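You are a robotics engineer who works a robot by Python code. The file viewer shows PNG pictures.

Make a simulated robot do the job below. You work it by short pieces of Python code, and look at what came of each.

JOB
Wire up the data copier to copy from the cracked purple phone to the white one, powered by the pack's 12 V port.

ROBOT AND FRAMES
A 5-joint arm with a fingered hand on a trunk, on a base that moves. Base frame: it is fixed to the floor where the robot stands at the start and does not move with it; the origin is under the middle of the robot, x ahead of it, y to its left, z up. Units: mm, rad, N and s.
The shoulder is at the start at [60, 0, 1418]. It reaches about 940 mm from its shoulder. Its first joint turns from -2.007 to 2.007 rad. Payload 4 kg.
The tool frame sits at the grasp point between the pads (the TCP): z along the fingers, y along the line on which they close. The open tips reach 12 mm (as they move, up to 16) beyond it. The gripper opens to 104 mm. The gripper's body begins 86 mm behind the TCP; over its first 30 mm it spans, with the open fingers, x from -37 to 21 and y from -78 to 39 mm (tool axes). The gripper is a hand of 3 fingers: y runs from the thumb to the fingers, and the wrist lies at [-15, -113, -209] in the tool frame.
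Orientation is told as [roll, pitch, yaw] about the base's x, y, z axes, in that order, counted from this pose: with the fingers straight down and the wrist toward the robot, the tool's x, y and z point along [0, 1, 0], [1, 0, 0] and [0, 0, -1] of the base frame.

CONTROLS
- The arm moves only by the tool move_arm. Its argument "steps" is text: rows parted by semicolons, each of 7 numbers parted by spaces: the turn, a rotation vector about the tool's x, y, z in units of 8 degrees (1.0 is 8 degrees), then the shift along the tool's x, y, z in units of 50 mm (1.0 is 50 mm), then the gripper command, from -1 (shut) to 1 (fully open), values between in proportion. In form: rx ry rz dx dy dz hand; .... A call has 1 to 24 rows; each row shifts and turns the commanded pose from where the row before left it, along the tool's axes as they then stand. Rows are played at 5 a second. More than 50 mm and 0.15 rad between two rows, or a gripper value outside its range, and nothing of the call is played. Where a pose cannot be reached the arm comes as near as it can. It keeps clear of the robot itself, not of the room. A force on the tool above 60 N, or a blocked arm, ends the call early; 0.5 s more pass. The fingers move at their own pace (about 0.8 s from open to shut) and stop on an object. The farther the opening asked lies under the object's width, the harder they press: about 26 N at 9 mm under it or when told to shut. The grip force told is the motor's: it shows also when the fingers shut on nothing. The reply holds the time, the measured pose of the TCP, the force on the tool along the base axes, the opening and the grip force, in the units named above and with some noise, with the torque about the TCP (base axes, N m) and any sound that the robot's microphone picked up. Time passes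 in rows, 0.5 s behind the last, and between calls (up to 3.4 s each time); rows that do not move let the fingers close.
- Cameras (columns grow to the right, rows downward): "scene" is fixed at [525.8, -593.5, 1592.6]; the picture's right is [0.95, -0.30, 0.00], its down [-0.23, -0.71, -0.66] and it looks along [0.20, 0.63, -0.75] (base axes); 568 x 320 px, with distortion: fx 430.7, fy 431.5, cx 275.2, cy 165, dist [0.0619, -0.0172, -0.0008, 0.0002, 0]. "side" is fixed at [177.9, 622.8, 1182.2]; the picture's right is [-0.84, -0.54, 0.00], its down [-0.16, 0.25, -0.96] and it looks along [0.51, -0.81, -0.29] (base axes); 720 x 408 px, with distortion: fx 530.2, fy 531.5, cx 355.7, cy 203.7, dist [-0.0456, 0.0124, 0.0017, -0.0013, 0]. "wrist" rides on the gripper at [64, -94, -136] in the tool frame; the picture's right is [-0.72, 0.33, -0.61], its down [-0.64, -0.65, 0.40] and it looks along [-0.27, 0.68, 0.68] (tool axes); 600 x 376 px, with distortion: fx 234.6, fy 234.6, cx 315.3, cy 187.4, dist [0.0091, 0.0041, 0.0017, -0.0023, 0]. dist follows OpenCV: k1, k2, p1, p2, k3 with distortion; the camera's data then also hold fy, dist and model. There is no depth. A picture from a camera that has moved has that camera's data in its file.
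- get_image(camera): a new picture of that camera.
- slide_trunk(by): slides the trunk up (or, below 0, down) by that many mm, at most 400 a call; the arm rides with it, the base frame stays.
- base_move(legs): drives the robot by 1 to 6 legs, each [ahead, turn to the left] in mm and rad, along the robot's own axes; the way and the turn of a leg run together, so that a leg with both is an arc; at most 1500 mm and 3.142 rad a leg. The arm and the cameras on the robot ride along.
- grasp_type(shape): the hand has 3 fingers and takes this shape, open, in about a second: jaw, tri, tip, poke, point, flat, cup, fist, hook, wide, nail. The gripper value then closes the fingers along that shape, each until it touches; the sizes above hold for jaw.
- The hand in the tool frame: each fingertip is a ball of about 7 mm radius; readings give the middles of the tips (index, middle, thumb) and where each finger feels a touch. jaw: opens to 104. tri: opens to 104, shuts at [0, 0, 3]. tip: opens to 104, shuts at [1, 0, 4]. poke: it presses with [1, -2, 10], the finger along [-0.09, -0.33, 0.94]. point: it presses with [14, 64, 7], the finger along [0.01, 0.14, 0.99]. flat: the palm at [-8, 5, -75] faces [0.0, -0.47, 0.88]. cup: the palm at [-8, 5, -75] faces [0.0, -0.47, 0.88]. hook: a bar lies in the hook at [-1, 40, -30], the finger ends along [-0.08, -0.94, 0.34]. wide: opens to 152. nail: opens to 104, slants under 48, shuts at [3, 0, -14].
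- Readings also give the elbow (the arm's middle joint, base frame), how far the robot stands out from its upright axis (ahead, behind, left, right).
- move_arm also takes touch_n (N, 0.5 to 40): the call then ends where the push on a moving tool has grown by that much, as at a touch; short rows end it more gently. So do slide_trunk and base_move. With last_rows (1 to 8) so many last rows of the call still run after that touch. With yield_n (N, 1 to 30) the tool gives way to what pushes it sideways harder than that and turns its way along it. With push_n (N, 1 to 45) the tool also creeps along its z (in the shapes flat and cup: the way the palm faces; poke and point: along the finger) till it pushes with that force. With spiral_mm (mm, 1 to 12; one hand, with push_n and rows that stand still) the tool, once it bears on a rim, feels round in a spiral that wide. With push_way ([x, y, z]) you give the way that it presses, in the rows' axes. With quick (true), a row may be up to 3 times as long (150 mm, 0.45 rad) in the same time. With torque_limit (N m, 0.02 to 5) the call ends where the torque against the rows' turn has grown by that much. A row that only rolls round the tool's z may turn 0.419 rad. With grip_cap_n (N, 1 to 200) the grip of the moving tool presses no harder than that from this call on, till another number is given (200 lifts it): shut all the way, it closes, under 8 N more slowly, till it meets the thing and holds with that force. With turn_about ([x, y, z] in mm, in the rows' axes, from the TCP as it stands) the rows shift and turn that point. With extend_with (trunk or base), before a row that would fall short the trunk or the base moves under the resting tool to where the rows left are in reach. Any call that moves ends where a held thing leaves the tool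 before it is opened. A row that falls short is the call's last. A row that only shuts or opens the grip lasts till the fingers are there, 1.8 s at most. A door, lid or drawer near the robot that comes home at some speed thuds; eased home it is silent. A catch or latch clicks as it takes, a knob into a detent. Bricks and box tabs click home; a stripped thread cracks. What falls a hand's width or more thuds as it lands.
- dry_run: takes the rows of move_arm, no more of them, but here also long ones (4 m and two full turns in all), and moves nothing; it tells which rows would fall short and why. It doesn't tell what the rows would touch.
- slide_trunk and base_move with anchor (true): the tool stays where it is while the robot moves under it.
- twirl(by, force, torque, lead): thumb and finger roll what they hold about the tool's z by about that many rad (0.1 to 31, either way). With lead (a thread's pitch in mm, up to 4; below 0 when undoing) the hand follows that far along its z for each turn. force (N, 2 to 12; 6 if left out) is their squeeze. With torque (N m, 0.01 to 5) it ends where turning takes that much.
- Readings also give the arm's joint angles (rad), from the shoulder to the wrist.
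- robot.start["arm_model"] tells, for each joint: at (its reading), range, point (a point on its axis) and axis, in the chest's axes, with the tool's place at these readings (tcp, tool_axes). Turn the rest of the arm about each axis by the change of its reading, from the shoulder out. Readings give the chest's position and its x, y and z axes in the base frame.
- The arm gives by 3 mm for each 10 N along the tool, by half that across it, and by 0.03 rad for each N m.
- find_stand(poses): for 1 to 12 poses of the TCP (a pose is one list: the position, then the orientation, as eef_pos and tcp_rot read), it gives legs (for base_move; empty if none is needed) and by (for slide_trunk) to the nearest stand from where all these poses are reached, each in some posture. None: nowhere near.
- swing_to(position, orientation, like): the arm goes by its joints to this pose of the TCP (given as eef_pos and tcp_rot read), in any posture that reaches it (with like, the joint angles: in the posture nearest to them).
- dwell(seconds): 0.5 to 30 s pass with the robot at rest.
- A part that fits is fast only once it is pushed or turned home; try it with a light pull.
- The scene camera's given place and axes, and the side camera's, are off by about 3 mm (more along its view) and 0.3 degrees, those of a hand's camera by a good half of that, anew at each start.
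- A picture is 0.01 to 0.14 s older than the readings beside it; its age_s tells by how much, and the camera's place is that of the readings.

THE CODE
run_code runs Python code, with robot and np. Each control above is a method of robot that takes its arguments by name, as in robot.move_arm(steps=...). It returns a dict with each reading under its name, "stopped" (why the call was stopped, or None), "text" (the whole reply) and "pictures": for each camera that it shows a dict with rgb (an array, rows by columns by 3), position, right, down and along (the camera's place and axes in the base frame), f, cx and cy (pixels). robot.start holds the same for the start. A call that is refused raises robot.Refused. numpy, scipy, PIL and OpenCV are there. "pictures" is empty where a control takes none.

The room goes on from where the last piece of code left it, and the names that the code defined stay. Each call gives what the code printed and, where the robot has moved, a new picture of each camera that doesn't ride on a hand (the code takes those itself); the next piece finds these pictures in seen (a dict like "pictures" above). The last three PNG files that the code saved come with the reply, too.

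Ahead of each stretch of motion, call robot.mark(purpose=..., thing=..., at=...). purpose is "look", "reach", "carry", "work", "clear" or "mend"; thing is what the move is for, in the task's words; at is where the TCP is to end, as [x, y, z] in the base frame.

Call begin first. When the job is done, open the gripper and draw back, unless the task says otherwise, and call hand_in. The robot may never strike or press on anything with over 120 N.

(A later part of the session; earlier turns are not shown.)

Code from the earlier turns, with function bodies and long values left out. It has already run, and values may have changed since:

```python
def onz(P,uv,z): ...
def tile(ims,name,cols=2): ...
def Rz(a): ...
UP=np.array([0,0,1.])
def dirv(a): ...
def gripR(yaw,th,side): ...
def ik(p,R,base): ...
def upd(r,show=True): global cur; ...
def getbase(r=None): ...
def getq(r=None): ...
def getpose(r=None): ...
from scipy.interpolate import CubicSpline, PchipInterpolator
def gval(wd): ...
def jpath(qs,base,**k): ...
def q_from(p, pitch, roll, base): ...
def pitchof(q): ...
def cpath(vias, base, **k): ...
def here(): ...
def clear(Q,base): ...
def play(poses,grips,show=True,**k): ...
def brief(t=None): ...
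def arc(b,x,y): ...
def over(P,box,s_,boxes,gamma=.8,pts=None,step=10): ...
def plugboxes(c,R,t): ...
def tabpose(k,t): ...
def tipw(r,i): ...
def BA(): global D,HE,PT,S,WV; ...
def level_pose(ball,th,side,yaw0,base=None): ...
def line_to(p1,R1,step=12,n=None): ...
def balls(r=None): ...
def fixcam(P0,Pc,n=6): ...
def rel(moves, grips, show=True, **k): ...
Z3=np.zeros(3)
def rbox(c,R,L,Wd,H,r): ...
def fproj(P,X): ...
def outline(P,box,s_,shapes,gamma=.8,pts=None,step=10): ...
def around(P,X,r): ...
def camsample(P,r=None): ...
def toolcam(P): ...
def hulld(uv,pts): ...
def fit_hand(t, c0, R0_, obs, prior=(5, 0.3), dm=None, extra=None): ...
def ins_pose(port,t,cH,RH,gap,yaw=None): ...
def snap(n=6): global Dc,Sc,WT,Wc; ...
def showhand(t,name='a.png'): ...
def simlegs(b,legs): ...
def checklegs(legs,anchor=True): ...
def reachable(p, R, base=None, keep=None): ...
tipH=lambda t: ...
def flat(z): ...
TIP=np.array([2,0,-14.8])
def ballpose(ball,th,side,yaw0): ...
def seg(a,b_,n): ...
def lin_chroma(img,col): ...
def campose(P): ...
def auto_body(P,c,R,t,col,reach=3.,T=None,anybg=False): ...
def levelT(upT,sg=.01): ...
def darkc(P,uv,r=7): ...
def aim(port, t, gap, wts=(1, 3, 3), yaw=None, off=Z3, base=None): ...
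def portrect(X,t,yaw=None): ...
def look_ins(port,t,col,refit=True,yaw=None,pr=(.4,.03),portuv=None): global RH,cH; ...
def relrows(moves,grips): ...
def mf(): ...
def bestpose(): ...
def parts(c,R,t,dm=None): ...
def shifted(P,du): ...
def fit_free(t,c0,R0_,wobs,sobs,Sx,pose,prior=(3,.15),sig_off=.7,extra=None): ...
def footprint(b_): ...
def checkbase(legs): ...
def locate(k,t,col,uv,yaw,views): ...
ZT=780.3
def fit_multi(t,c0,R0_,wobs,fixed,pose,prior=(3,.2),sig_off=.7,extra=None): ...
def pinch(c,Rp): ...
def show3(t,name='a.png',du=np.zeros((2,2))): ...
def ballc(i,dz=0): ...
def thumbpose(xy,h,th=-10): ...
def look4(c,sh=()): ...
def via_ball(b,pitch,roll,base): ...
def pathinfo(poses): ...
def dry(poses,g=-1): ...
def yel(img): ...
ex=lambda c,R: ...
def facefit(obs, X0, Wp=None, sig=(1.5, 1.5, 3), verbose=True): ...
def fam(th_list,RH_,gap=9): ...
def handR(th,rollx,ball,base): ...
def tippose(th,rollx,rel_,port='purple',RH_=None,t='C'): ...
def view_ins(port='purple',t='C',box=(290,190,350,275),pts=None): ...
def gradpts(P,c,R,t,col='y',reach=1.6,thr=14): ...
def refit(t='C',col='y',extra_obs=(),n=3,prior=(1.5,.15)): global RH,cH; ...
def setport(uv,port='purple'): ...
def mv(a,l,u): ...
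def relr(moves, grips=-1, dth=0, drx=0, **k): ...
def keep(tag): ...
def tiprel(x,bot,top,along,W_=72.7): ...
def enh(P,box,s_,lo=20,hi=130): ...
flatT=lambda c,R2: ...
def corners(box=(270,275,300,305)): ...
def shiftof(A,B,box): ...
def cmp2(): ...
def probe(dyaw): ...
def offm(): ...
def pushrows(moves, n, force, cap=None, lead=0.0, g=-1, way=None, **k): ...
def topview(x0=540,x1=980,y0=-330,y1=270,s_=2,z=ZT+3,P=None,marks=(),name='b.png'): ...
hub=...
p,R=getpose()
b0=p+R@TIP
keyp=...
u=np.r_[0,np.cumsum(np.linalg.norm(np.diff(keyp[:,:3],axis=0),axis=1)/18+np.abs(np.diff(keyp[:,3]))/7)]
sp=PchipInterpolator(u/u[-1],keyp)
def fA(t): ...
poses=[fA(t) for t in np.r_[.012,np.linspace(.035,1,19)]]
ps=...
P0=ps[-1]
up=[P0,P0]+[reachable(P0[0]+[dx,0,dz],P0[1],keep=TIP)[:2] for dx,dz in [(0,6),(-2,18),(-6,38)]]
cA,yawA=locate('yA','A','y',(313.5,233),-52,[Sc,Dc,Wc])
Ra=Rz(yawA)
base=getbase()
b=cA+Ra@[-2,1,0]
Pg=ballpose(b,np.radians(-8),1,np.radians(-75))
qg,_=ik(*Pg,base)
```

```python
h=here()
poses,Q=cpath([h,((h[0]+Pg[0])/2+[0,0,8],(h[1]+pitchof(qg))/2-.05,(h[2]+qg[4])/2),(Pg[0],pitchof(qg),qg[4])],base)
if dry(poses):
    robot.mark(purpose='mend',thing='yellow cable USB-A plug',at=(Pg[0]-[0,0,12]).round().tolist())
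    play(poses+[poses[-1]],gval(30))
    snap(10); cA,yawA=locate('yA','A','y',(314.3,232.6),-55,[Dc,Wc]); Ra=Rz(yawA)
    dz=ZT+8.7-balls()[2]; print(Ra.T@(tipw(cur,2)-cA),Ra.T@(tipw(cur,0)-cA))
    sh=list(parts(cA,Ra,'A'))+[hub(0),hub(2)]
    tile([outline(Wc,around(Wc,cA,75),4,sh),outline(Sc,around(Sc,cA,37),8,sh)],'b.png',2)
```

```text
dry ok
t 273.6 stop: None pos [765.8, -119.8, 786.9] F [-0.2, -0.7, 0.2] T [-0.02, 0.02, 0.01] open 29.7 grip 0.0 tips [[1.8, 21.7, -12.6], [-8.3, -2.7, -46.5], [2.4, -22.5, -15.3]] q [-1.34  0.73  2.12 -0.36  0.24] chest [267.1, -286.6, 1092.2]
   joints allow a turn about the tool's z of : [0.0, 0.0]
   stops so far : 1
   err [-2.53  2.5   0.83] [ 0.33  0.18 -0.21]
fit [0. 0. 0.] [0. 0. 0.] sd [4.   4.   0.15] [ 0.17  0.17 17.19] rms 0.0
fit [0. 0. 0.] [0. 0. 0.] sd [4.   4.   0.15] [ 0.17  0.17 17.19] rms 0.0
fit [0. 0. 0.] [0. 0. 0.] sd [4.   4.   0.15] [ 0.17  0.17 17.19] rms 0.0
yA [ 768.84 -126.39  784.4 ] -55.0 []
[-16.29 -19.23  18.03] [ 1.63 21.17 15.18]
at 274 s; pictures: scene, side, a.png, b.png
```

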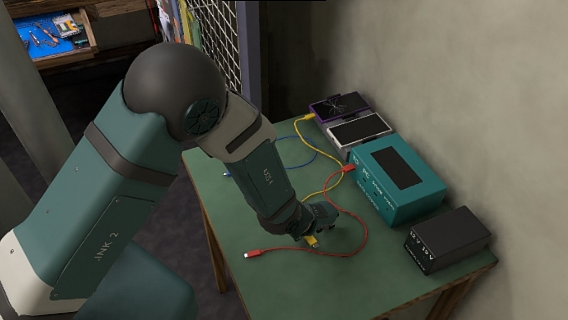

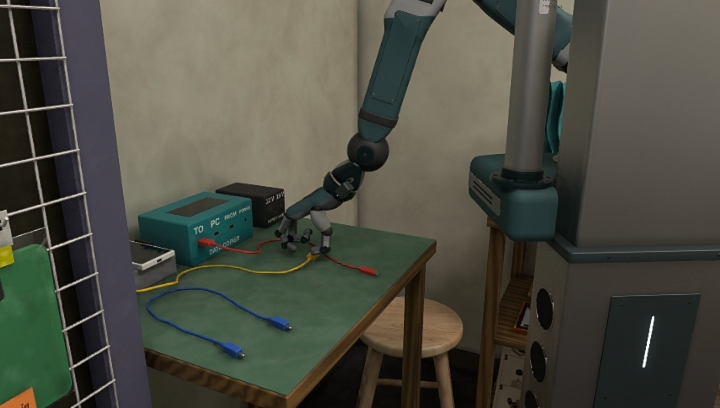

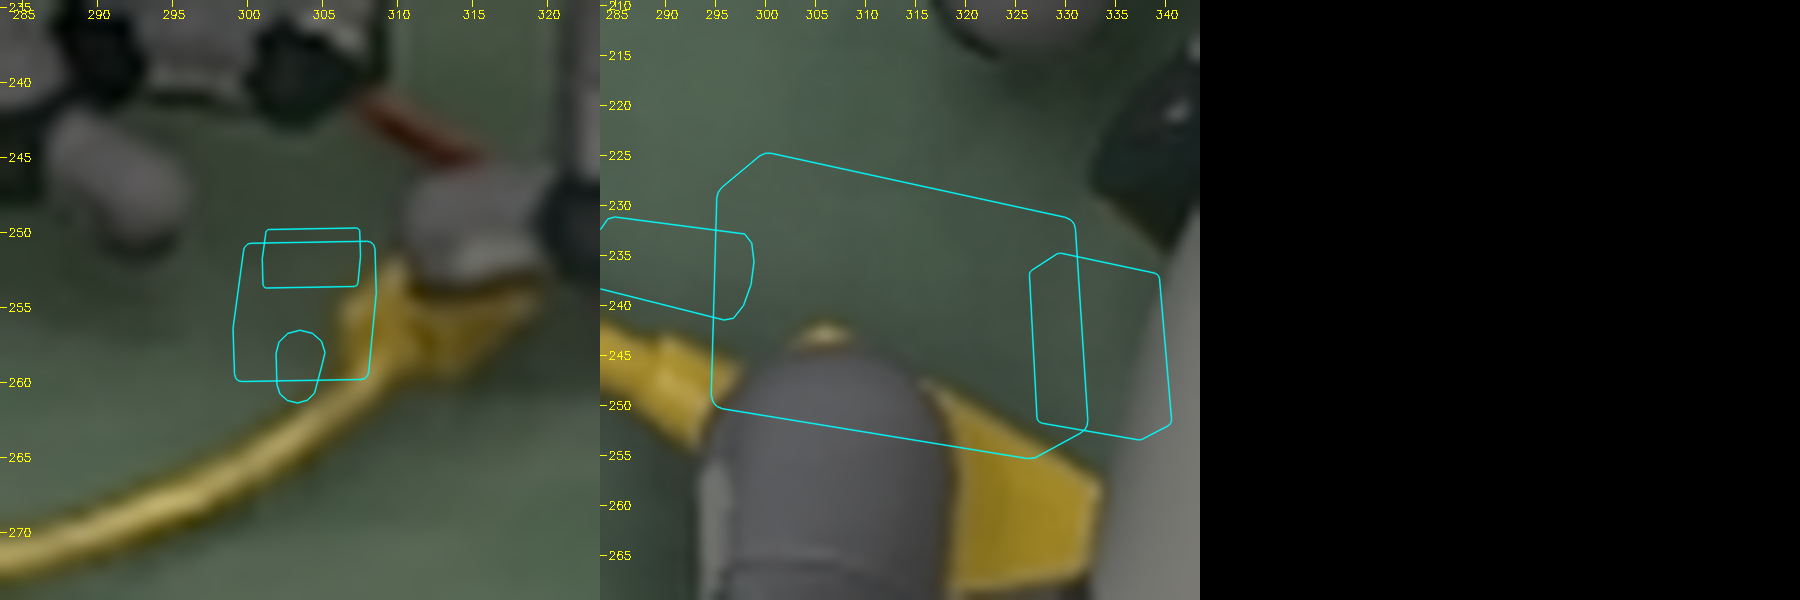

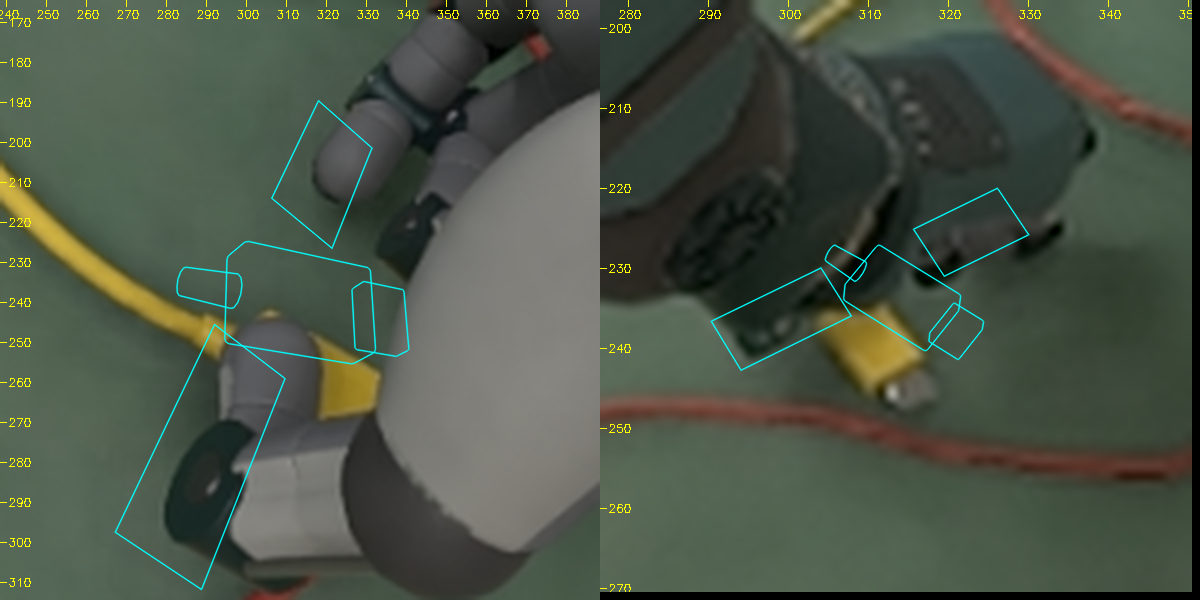

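```python
snap(12); cA,yawA=locate('yA','A','y',(310,238.7),-72,[Sc,Dc,Wc]); Ra=Rz(yawA); topview()
for th in (-18,-22,-26):
    b=cA+Ra@[-3,0,0]; b[2]=ZT+8.7+10
    Pg=ballpose(b,np.radians(th),1,np.radians(-95)); print(np.degrees(np.arctan2(Pg[1][1,1],Pg[1][0,1]))-90,[(Pg[0]+Pg[1]@[2+a,-24-20,-15]).round() for a in(-8,0,8)])
```

```text
fit [ 1.23  2.71 -0.06] [ 0.01 -0.    1.71] sd [0.23 0.34 0.15] [0.17 0.17 1.4 ] rms 0.97
fit [-0.09  0.47 -0.02] [-0.    0.01  0.86] sd [0.21 0.23 0.14] [0.17 0.17 1.35] rms 1.01
fit [-0.15 -0.03  0.07] [ 0.   -0.01  0.07] sd [0.21 0.24 0.15] [0.17 0.17 1.32] rms 0.91
yA [ 755.3  -134.83  784.38] -69.36069338689283 [17, 11, 13]
-91.27167842880706 [array([ 710., -139.,  797.]), array([ 710., -131.,  799.]), array([ 710., -123.,  802.])]
-95.56064388635627 [array([ 710., -135.,  796.]), array([ 710., -128.,  799.]), array([ 711., -120.,  802.])]
-99.43149257582935 [array([ 710., -132.,  796.]), array([ 711., -125.,  799.]), array([ 712., -118.,  803.])]
at 274 s; pictures: a.png, b.png
```

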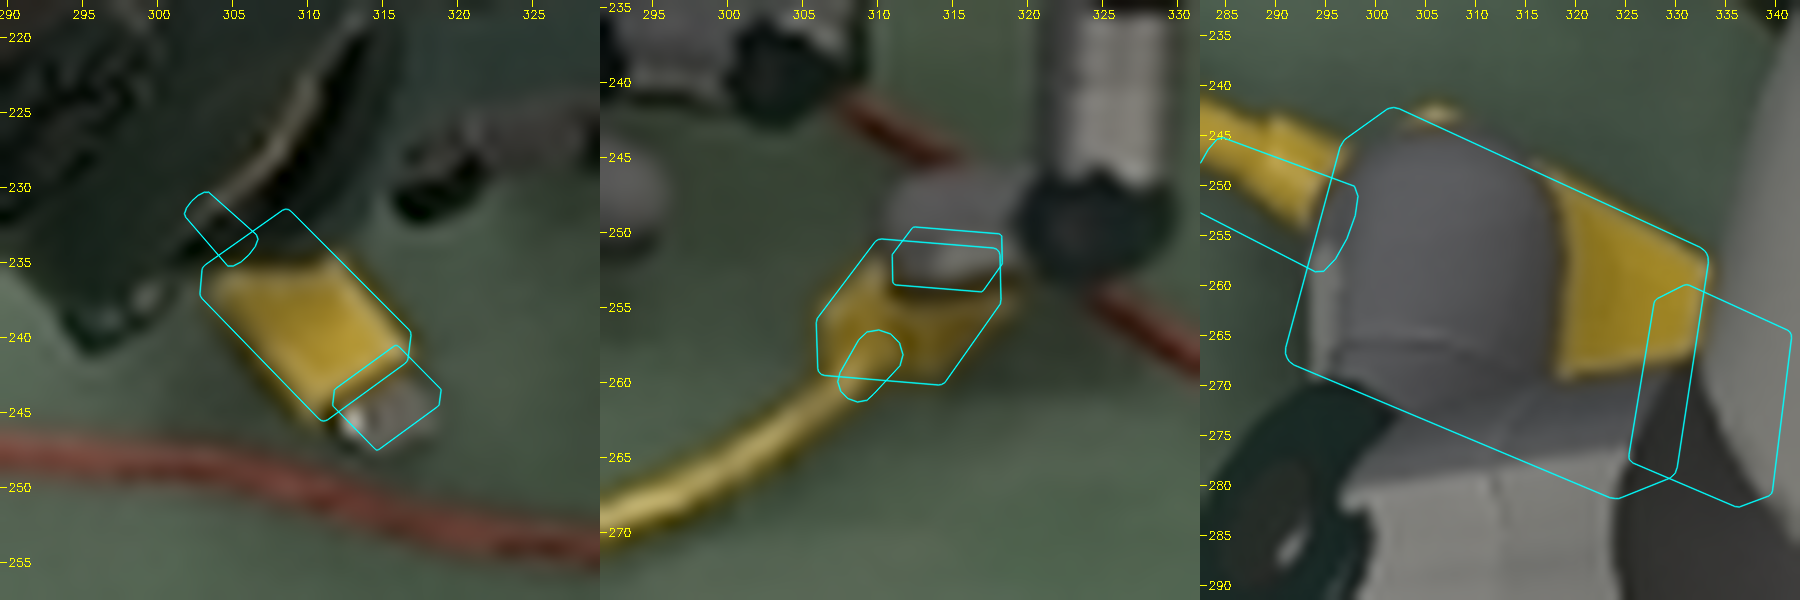

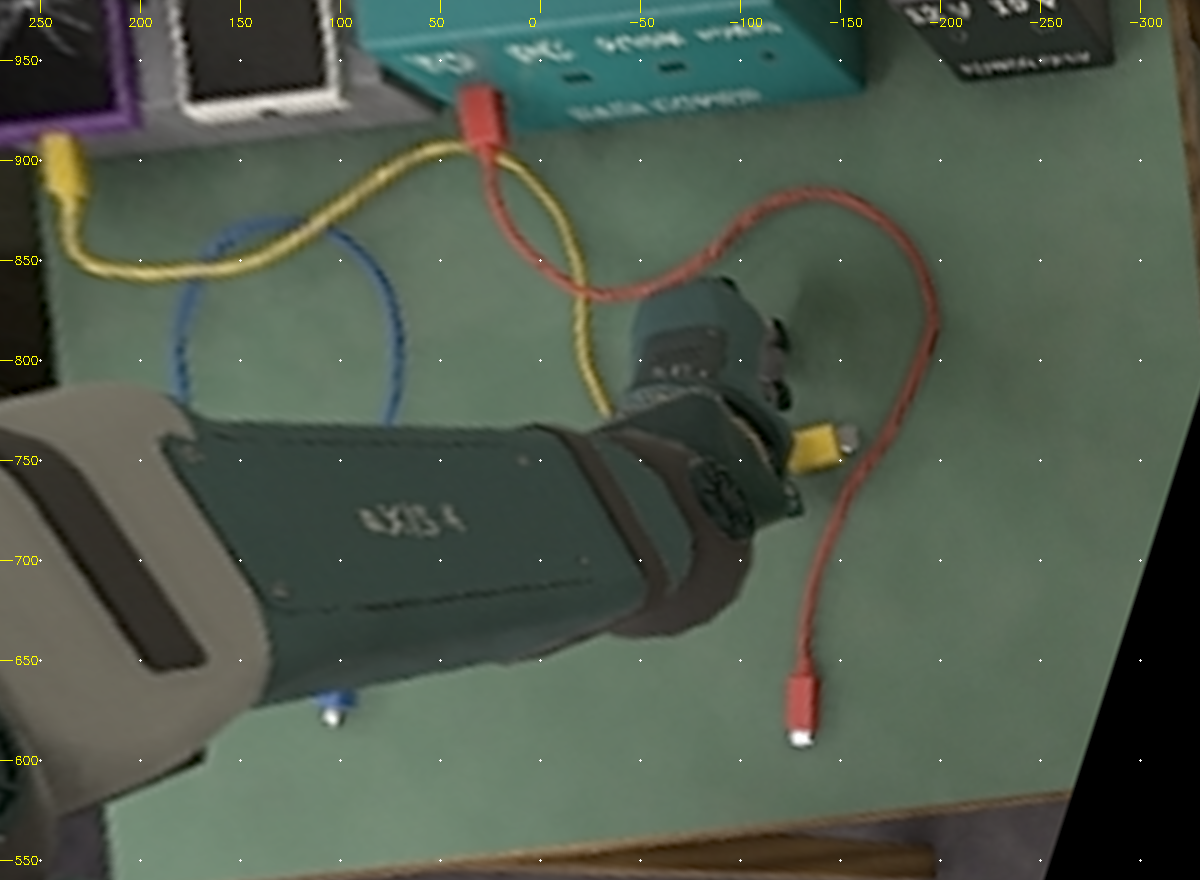

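```python
b=cA+Ra@[-2,0,0]; b[2]=ZT+8.7+10
Pg=ballpose(b,np.radians(-20),1,np.radians(-95))
ps=[reachable(*x,keep=TIP)[:2] for x in seg(getpose(),Pg,3)]+[(Pg[0]-[0,0,4],Pg[1]),(Pg[0]-[0,0,7.5],Pg[1])]
play(ps,gval(33),show=False)
rel([Z3]*4,gval(33),push_n=3,push_way=-UP)
snap(6); print(balls(),Ra.T@(tipw(cur,2)-cA),Ra.T@(tipw(cur,0)-cA)); look4(balls())
```

```text
t 275.9 stop: None pos [755.2, -132.3, 774.8] F [0.0, -0.9, 3.3] T [-0.02, 0.06, 0.01] open 32.6 grip 0.0 tips [[1.9, 22.5, -13.9], [-8.3, -2.7, -46.5], [2.7, -25.2, -15.3]] q [-1.31  0.77  2.2  -0.55  0.54] chest [266.9, -286.7, 1092.3]
   mean force : [0.25, -0.25, 0.53]
   touch : [[-3.3, 18.3, -6.5], None, [-2.3, -27.2, -7.0]]
   joints allow a turn about the tool's z of : [0.0, 0.0]
   stops so far : 1
[ 753.69 -134.98  789.32] [-10.34 -23.25   5.75] [ 9.5  20.13  4.12]
at 276 s; pictures: scene, side, a.png
```

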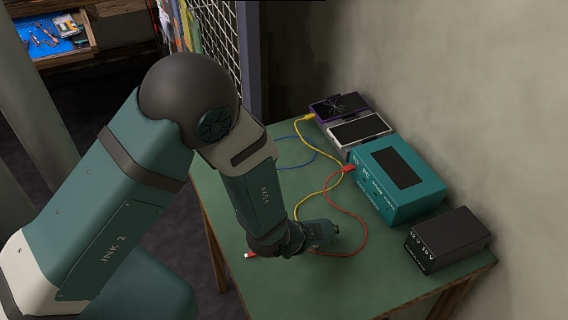

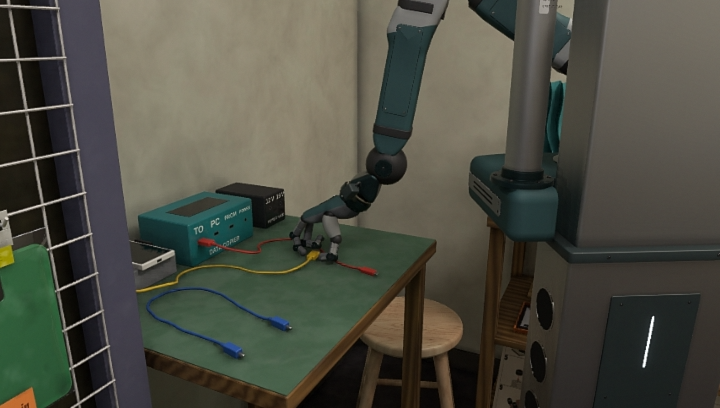

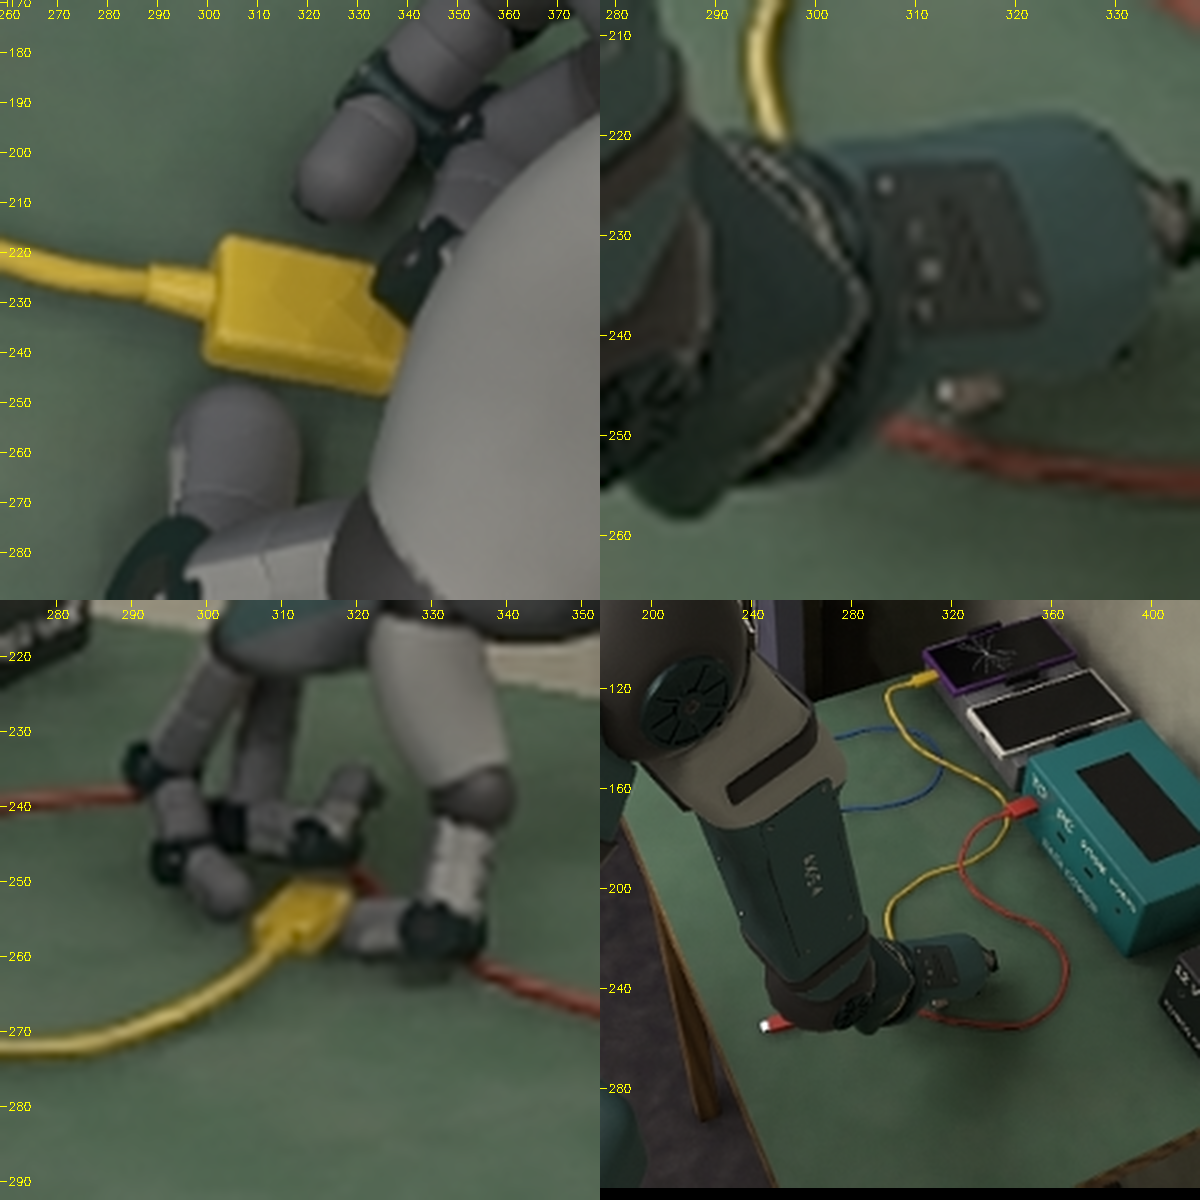

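```python
fw=dirv(np.radians(-93))
rel([np.r_[fw*1.2,0,0,-.001],np.r_[fw*1.2,0,0,-.001]]+[Z3]*5,[gval(30)]+[-1]*6,push_n=3,push_way=-UP,grip_cap_n=8)
snap(6); look4(balls())
base=getbase(); p,R=getpose(); b0=p+R@TIP
cH=np.array([2.,-4,-11]); RH=gripR(0,np.radians(-15),1).T
def lev(x,y,hh,th):
    P=ballpose([x,y,ZT+hh],np.radians(th),1,np.radians(25)-np.arctan2(.753,np.sin(np.radians(th)))); q,_=ik(*P,base); return (P[0],pitchof(q),q[4])
vias=[here(),lev(b0[0]+2,b0[1]+1,20,-17),via_ball([778,-118,ZT+38],-1.15,-.35,base),via_ball([782,-88,ZT+50],-1.4,-1.2,base),via_ball([762,-62,ZT+52],-1.5,-2.15,base)]
poses,Q=cpath(vias,base,vmax=25,wmax=.142); print(len(poses),clear(Q,base)); pathinfo(poses)
vias2=[vias[-1],via_ball([778,-78,ZT+44],-1.25,-1.4,base),lev(786,-90,24,25),lev(788,-93,13,36),lev(790,-94,10.5,48)]
poses2,Q2=cpath(vias2,base,vmax=20,wmax=.142); print(len(poses2)); pathinfo(poses2)
```

```text
t 277.0 stop: stopped in row 3: the held thing left the tool; the commanded pose is now the measured one pos [755.5, -133.3, 773.6] F [0.5, -0.8, 0.1] T [0.01, -0.02, 0.01] open 18.9 grip 8.0 tips [[2.6, 14.1, -15.4], [-7.4, -3.4, -54.5], [2.1, -16.0, -16.4]] q [-1.31  0.77  2.2  -0.56  0.54] chest [267.0, -286.6, 1092.2]
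   touch : [[1.2, 9.6, -13.5], None, [4.9, -9.0, -14.1]]
   joints allow a turn about the tool's z of : [0.0, 0.0]
   stops so far : 1
   stopped in row 3 : the held thing left the tool; the commanded pose is now the measured one
23 (251, 'lim', array([0.41, 1.01, 0.36, 1.39, 0.85]))
[ 757. -135.  801.] [-90.   2.  -0.] low 11 cam 154
[ 761. -133.  807.] [-85.  -3.  -1.] low 17 cam 159
[ 765. -131.  810.] [-78.  -8.  -2.] low 19 cam 161
[ 769. -128.  812.] [-72. -12.  -4.] low 20 cam 163
[ 772. -125.  814.] [-65. -16.  -7.] low 20 cam 164
[ 775. -123.  816.] [-57. -19. -10.] low 19 cam 165
[ 777. -120.  817.] [-49. -21. -13.] low 18 cam 167
[ 778. -117.  819.] [-41. -23. -16.] low 18 cam 169
[ 780. -113.  821.] [-33. -24. -20.] low 18 cam 172
[ 781. -109.  823.] [-24. -25. -24.] low 18 cam 176
[ 782. -105.  825.] [-15. -25. -27.] low 18 cam 180
[ 782. -100.  827.] [ -7. -24. -30.] low 17 cam 183
[783. -96. 829.] [  2. -23. -32.] low 17 cam 187
[783. -91. 830.] [ 10. -22. -34.] low 17 cam 190
[782. -87. 830.] [ 18. -21. -36.] low 17 cam 192
[780. -84. 831.] [ 26. -20. -37.] low 16 cam 193
[779. -80. 831.] [ 34. -19. -38.] low 16 cam 195
[776. -76. 832.] [ 42. -18. -39.] low 15 cam 197
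[774. -73. 832.] [ 50. -17. -40.] low 15 cam 198
[771. -70. 832.] [ 58. -16. -40.] low 15 cam 200
[767. -67. 832.] [ 66. -16. -40.] low 15 cam 201
[764. -63. 832.] [ 74. -15. -41.] low 15 cam 201
[762. -62. 832.] [ 77. -15. -41.] low 15 cam 201
17
[764. -64. 832.] [ 72. -16. -41.] low 15 cam 200
[767. -67. 831.] [ 65. -18. -42.] low 14 cam 196
[770. -70. 830.] [ 57. -20. -42.] low 13 cam 191
[773. -73. 828.] [ 49. -23. -41.] low 12 cam 186
[775. -75. 827.] [ 41. -26. -40.] low 11 cam 179
[777. -77. 825.] [ 33. -29. -39.] low 11 cam 173
[779. -79. 823.] [ 25. -32. -36.] low 12 cam 166
[780. -81. 821.] [ 15. -35. -32.] low 12 cam 158
[782. -82. 819.] [  6. -37. -27.] low 13 cam 151
[783. -83. 817.] [ -4. -38. -22.] low 14 cam 143
[784. -85. 814.] [-15. -39. -15.] low 15 cam 135
[785. -87. 810.] [-25. -39.  -8.] low 16 cam 124
[786. -90. 803.] [-34. -41.   1.] low 13 cam 104
[787. -92. 796.] [-29. -47.   1.] low 5 cam 85
[788. -93. 793.] [-23. -53.  -0.] low 3 cam 70
[790. -94. 791.] [-19. -60.   0.] low 1 cam 53
[790. -94. 791.] [-17. -63.   0.] low 1 cam 46
at 277 s; pictures: scene, side, a.png
```

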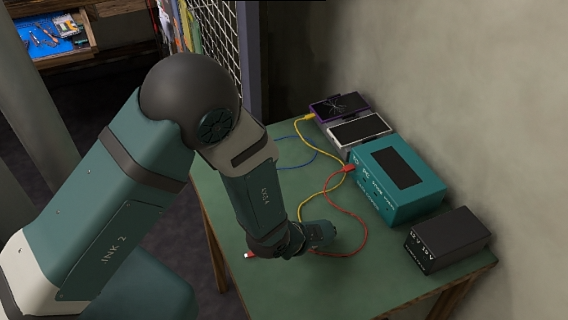

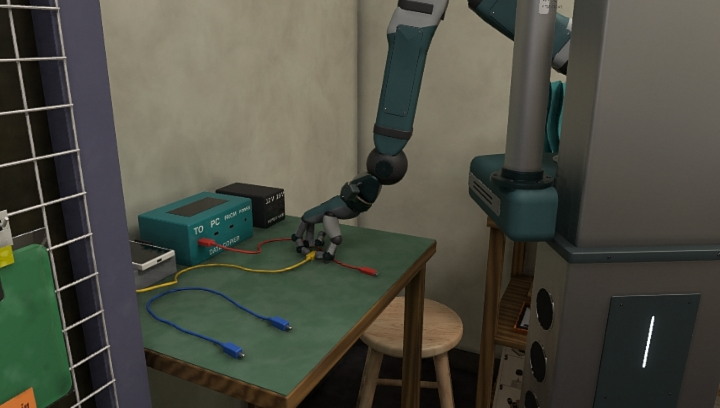

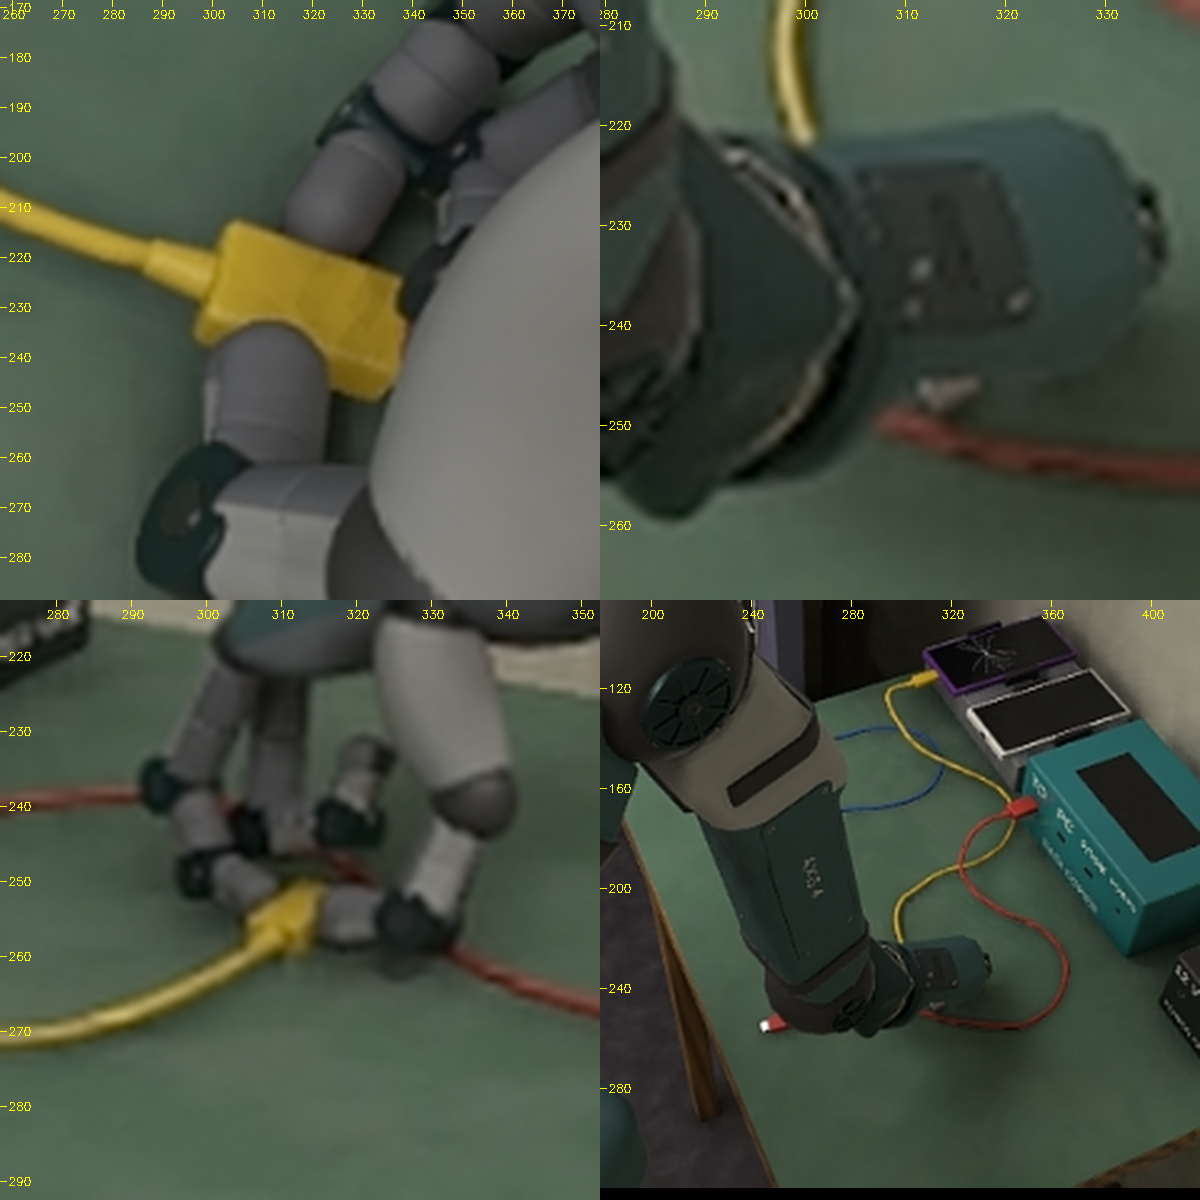

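```python
vias=[here(),lev(b0[0]+1,b0[1]+1,18,-18),via_ball([778,-118,ZT+38],-1.15,-.35,base),via_ball([783,-92,ZT+48],-1.38,-1.15,base),via_ball([772,-72,ZT+50],-1.46,-1.8,base)]
poses,Q=cpath(vias,base,vmax=14,wmax=.135); print(len(poses))
if dry(poses):
    robot.mark(purpose='carry',thing='yellow cable USB-A plug',at=[800,-94,783])
    play(poses,-1,grip_cap_n=11)
    snap(8); look4(balls()); topview()
```

```text
21
dry ok
t 281.8 stop: None pos [781.4, -75.0, 817.1] F [0.0, 1.0, -0.7] T [-0.01, -0.05, 0.03] open 14.5 grip 5.3 tips [[3.5, 13.9, -14.6], [-7.0, -2.7, -57.0], [3.2, -15.0, -15.8]] q [-1.52  0.8   1.64  0.59 -1.79] chest [267.1, -286.5, 1092.2]
   touch : [[2.6, 9.4, -14.0], None, [2.9, -8.2, -15.3]]
   joints allow a turn about the tool's z of : [0.0, 0.0]
   stops so far : 1
   err [ 0.56  1.12 -1.89] [-0.13  0.27 -0.28]
at 282 s; pictures: scene, side, a.png, b.png
```

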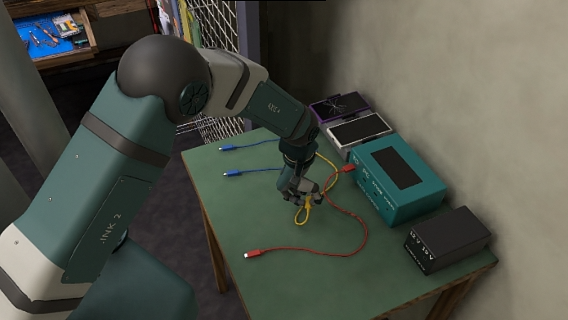

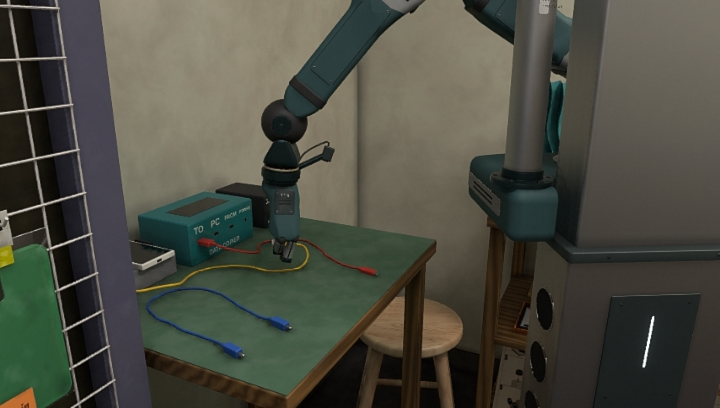

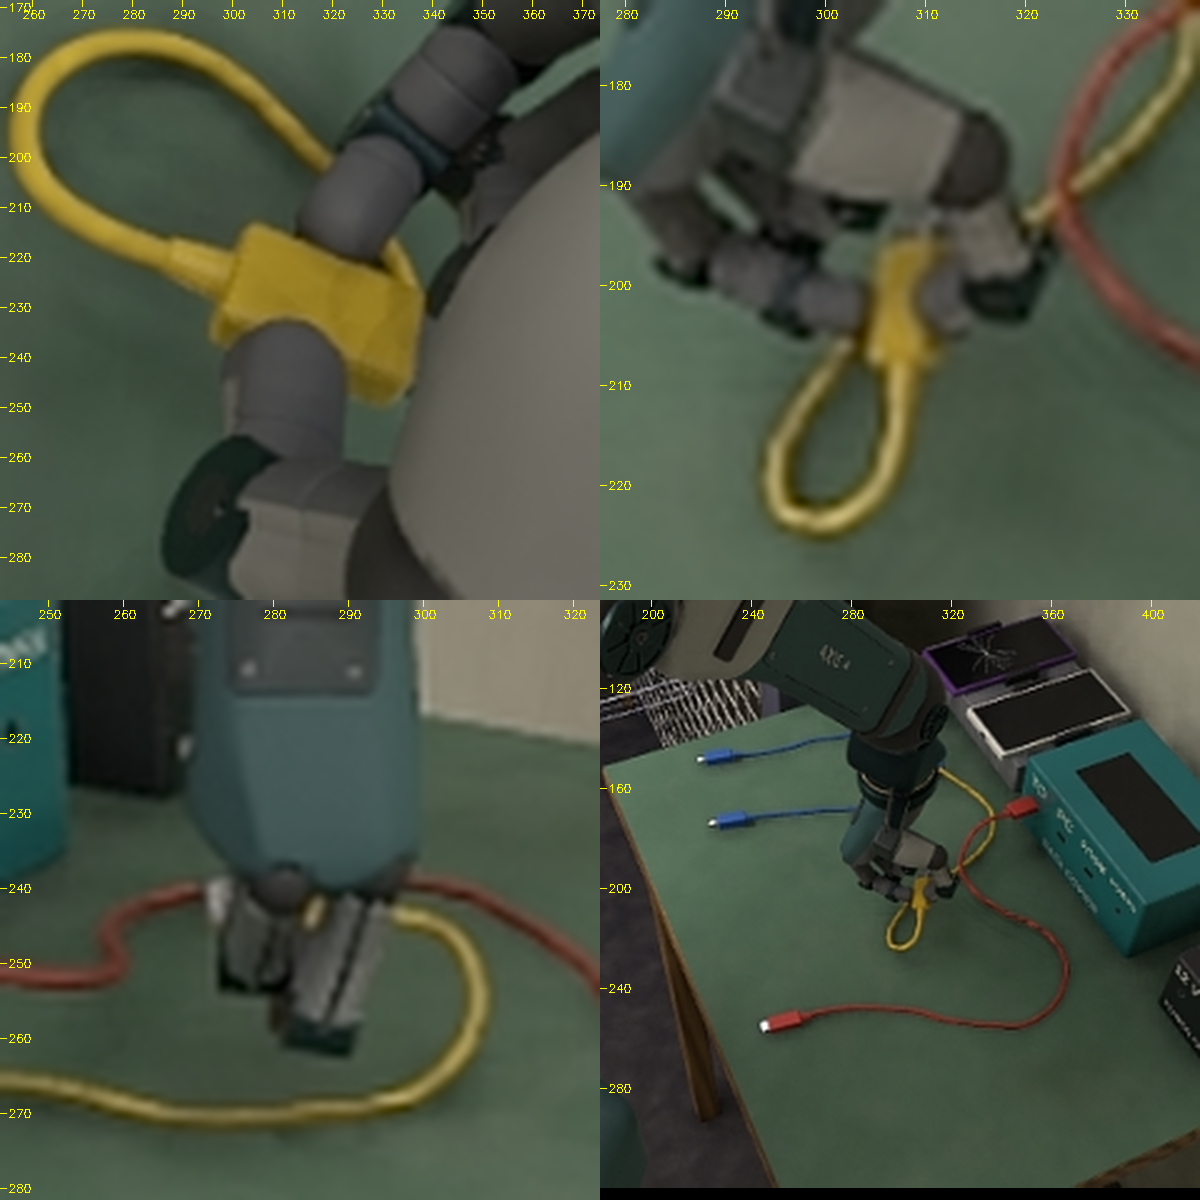

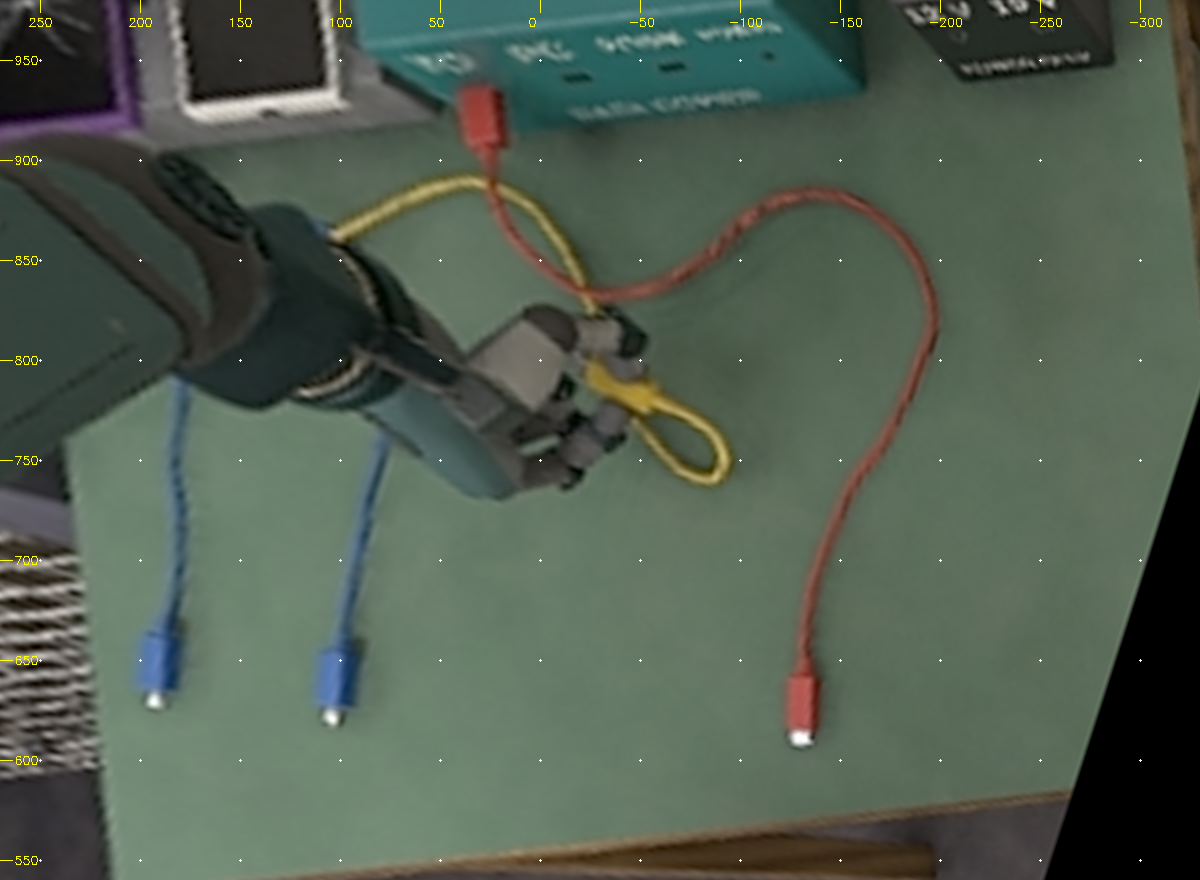

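```python
vias2=[here(),via_ball([779,-86,ZT+43],-1.22,-1.35,base),lev(786,-100,25,27),lev(788,-105,13.5,38),lev(789,-107,10.3,52)]
poses2,Q2=cpath(vias2,base,vmax=12,wmax=.13); print(len(poses2))
if dry(poses2):
    play(poses2+[poses2[-1]],-1,grip_cap_n=5)
    snap(8); look4(balls()); topview()
```

```text
16
dry ok
t 285.6 stop: None pos [800.3, -110.5, 783.7] F [0.5, 0.5, 0.1] T [0.03, 0.01, -0.01] open 13.9 grip 2.8 tips [[3.5, 13.9, -14.6], [-7.9, -3.5, -53.9], [2.3, -14.0, -14.8]] q [-1.42  0.9   2.16 -0.98 -1.13] chest [267.1, -286.6, 1092.2]
   touch : [[2.4, 8.1, -12.3], None, [-0.2, -8.6, -9.9]]
   joints allow a turn about the tool's z of : [0.0, 0.0]
   stops so far : 1
   err [-1.04  0.23  0.64] [ 0.03 -0.28  0.15]
at 286 s; pictures: scene, side, a.png, b.png
```

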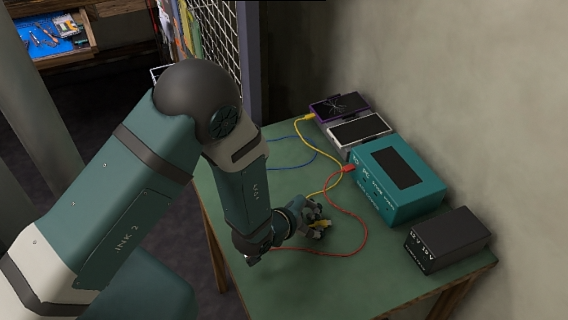

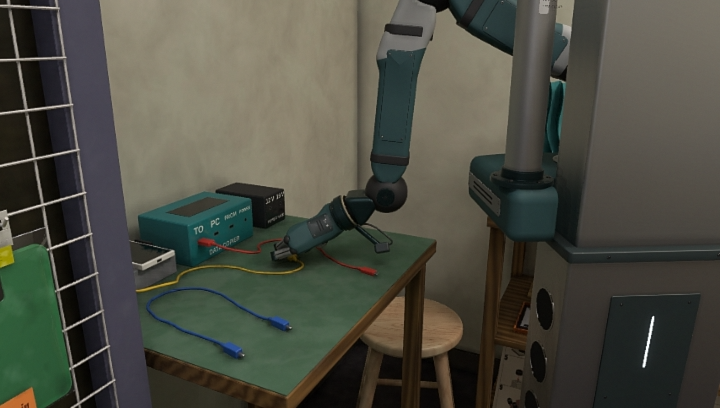

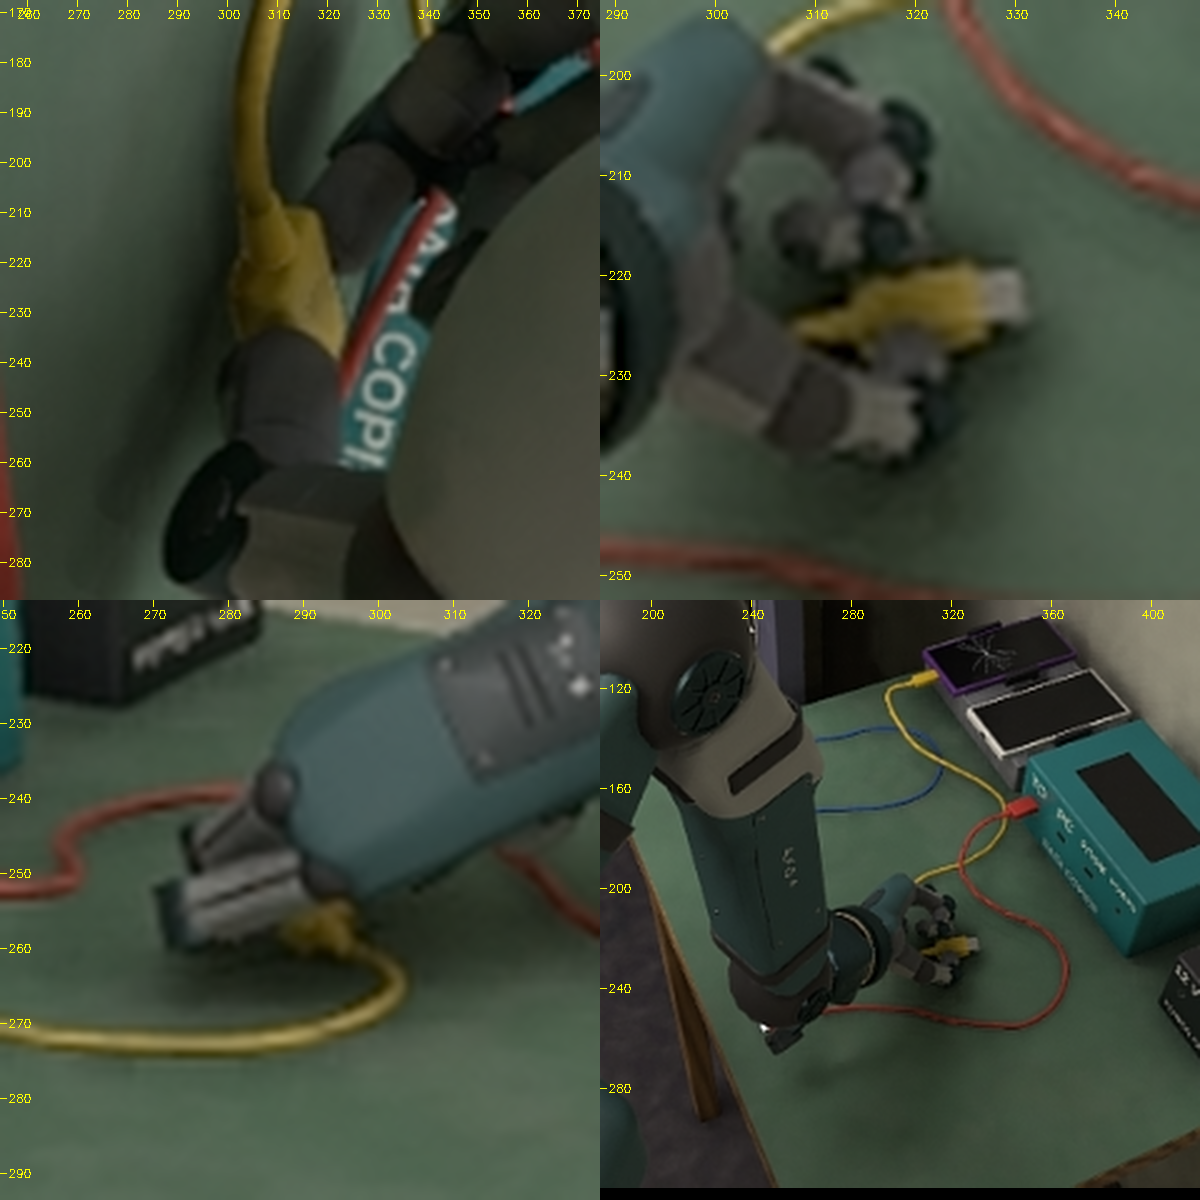

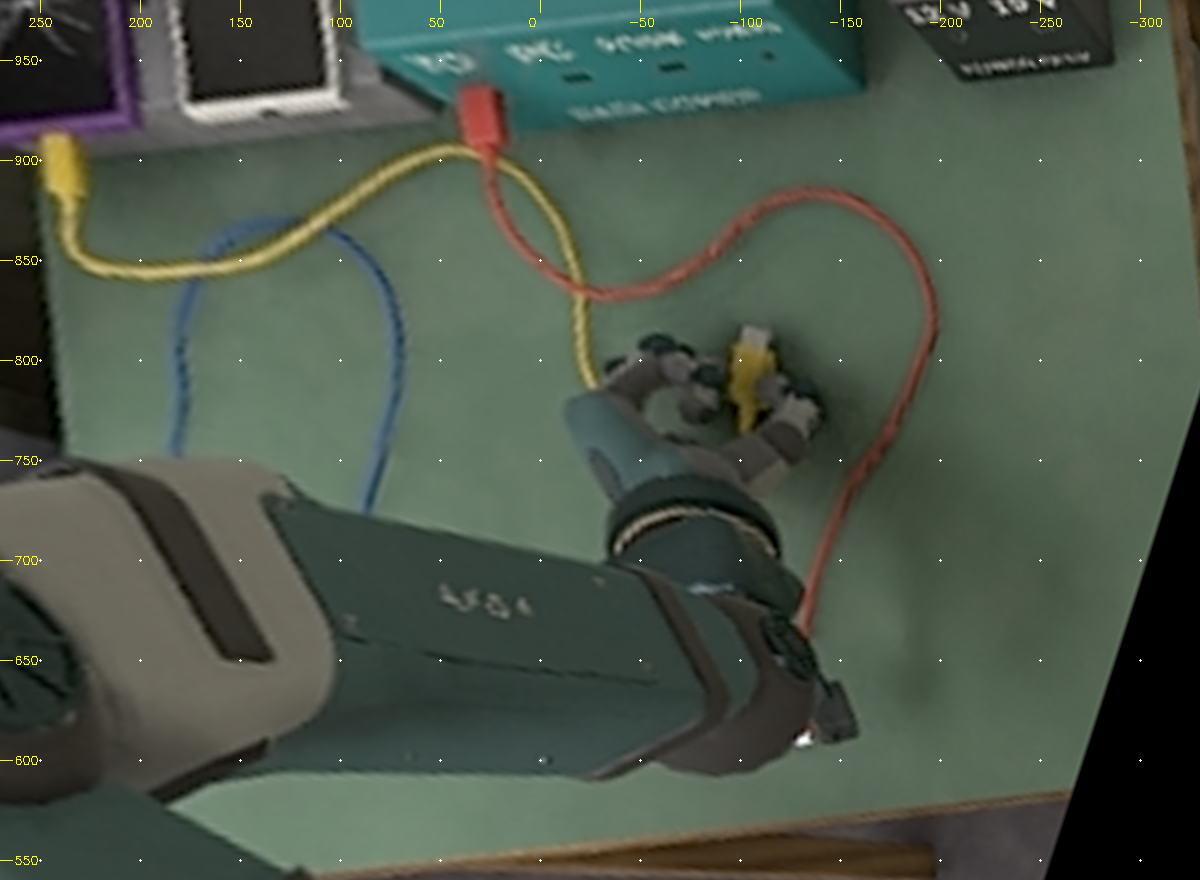

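```python
robot.mark(purpose='clear',thing='yellow cable USB-A plug',at=[800,-110,783])
rel([[0,0,-.6]]+[Z3]*6,gval(36))
snap(8); look4(balls()); topview()
```

```text
t 288.0 stop: None pos [801.6, -109.6, 784.0] F [0.4, -1.4, -0.3] T [0.0, 0.03, -0.03] open 35.8 grip 0.0 tips [[2.2, 24.2, -13.3], [-7.9, -2.8, -47.7], [1.6, -25.8, -14.7]] q [-1.42  0.9   2.16 -0.98 -1.13] chest [267.1, -286.6, 1092.2]
   mean force : [0.01, 0.1, -0.13]
   joints allow a turn about the tool's z of : [0.0, 0.0]
   stops so far : 1
at 288 s; pictures: scene, side, a.png, b.png
```

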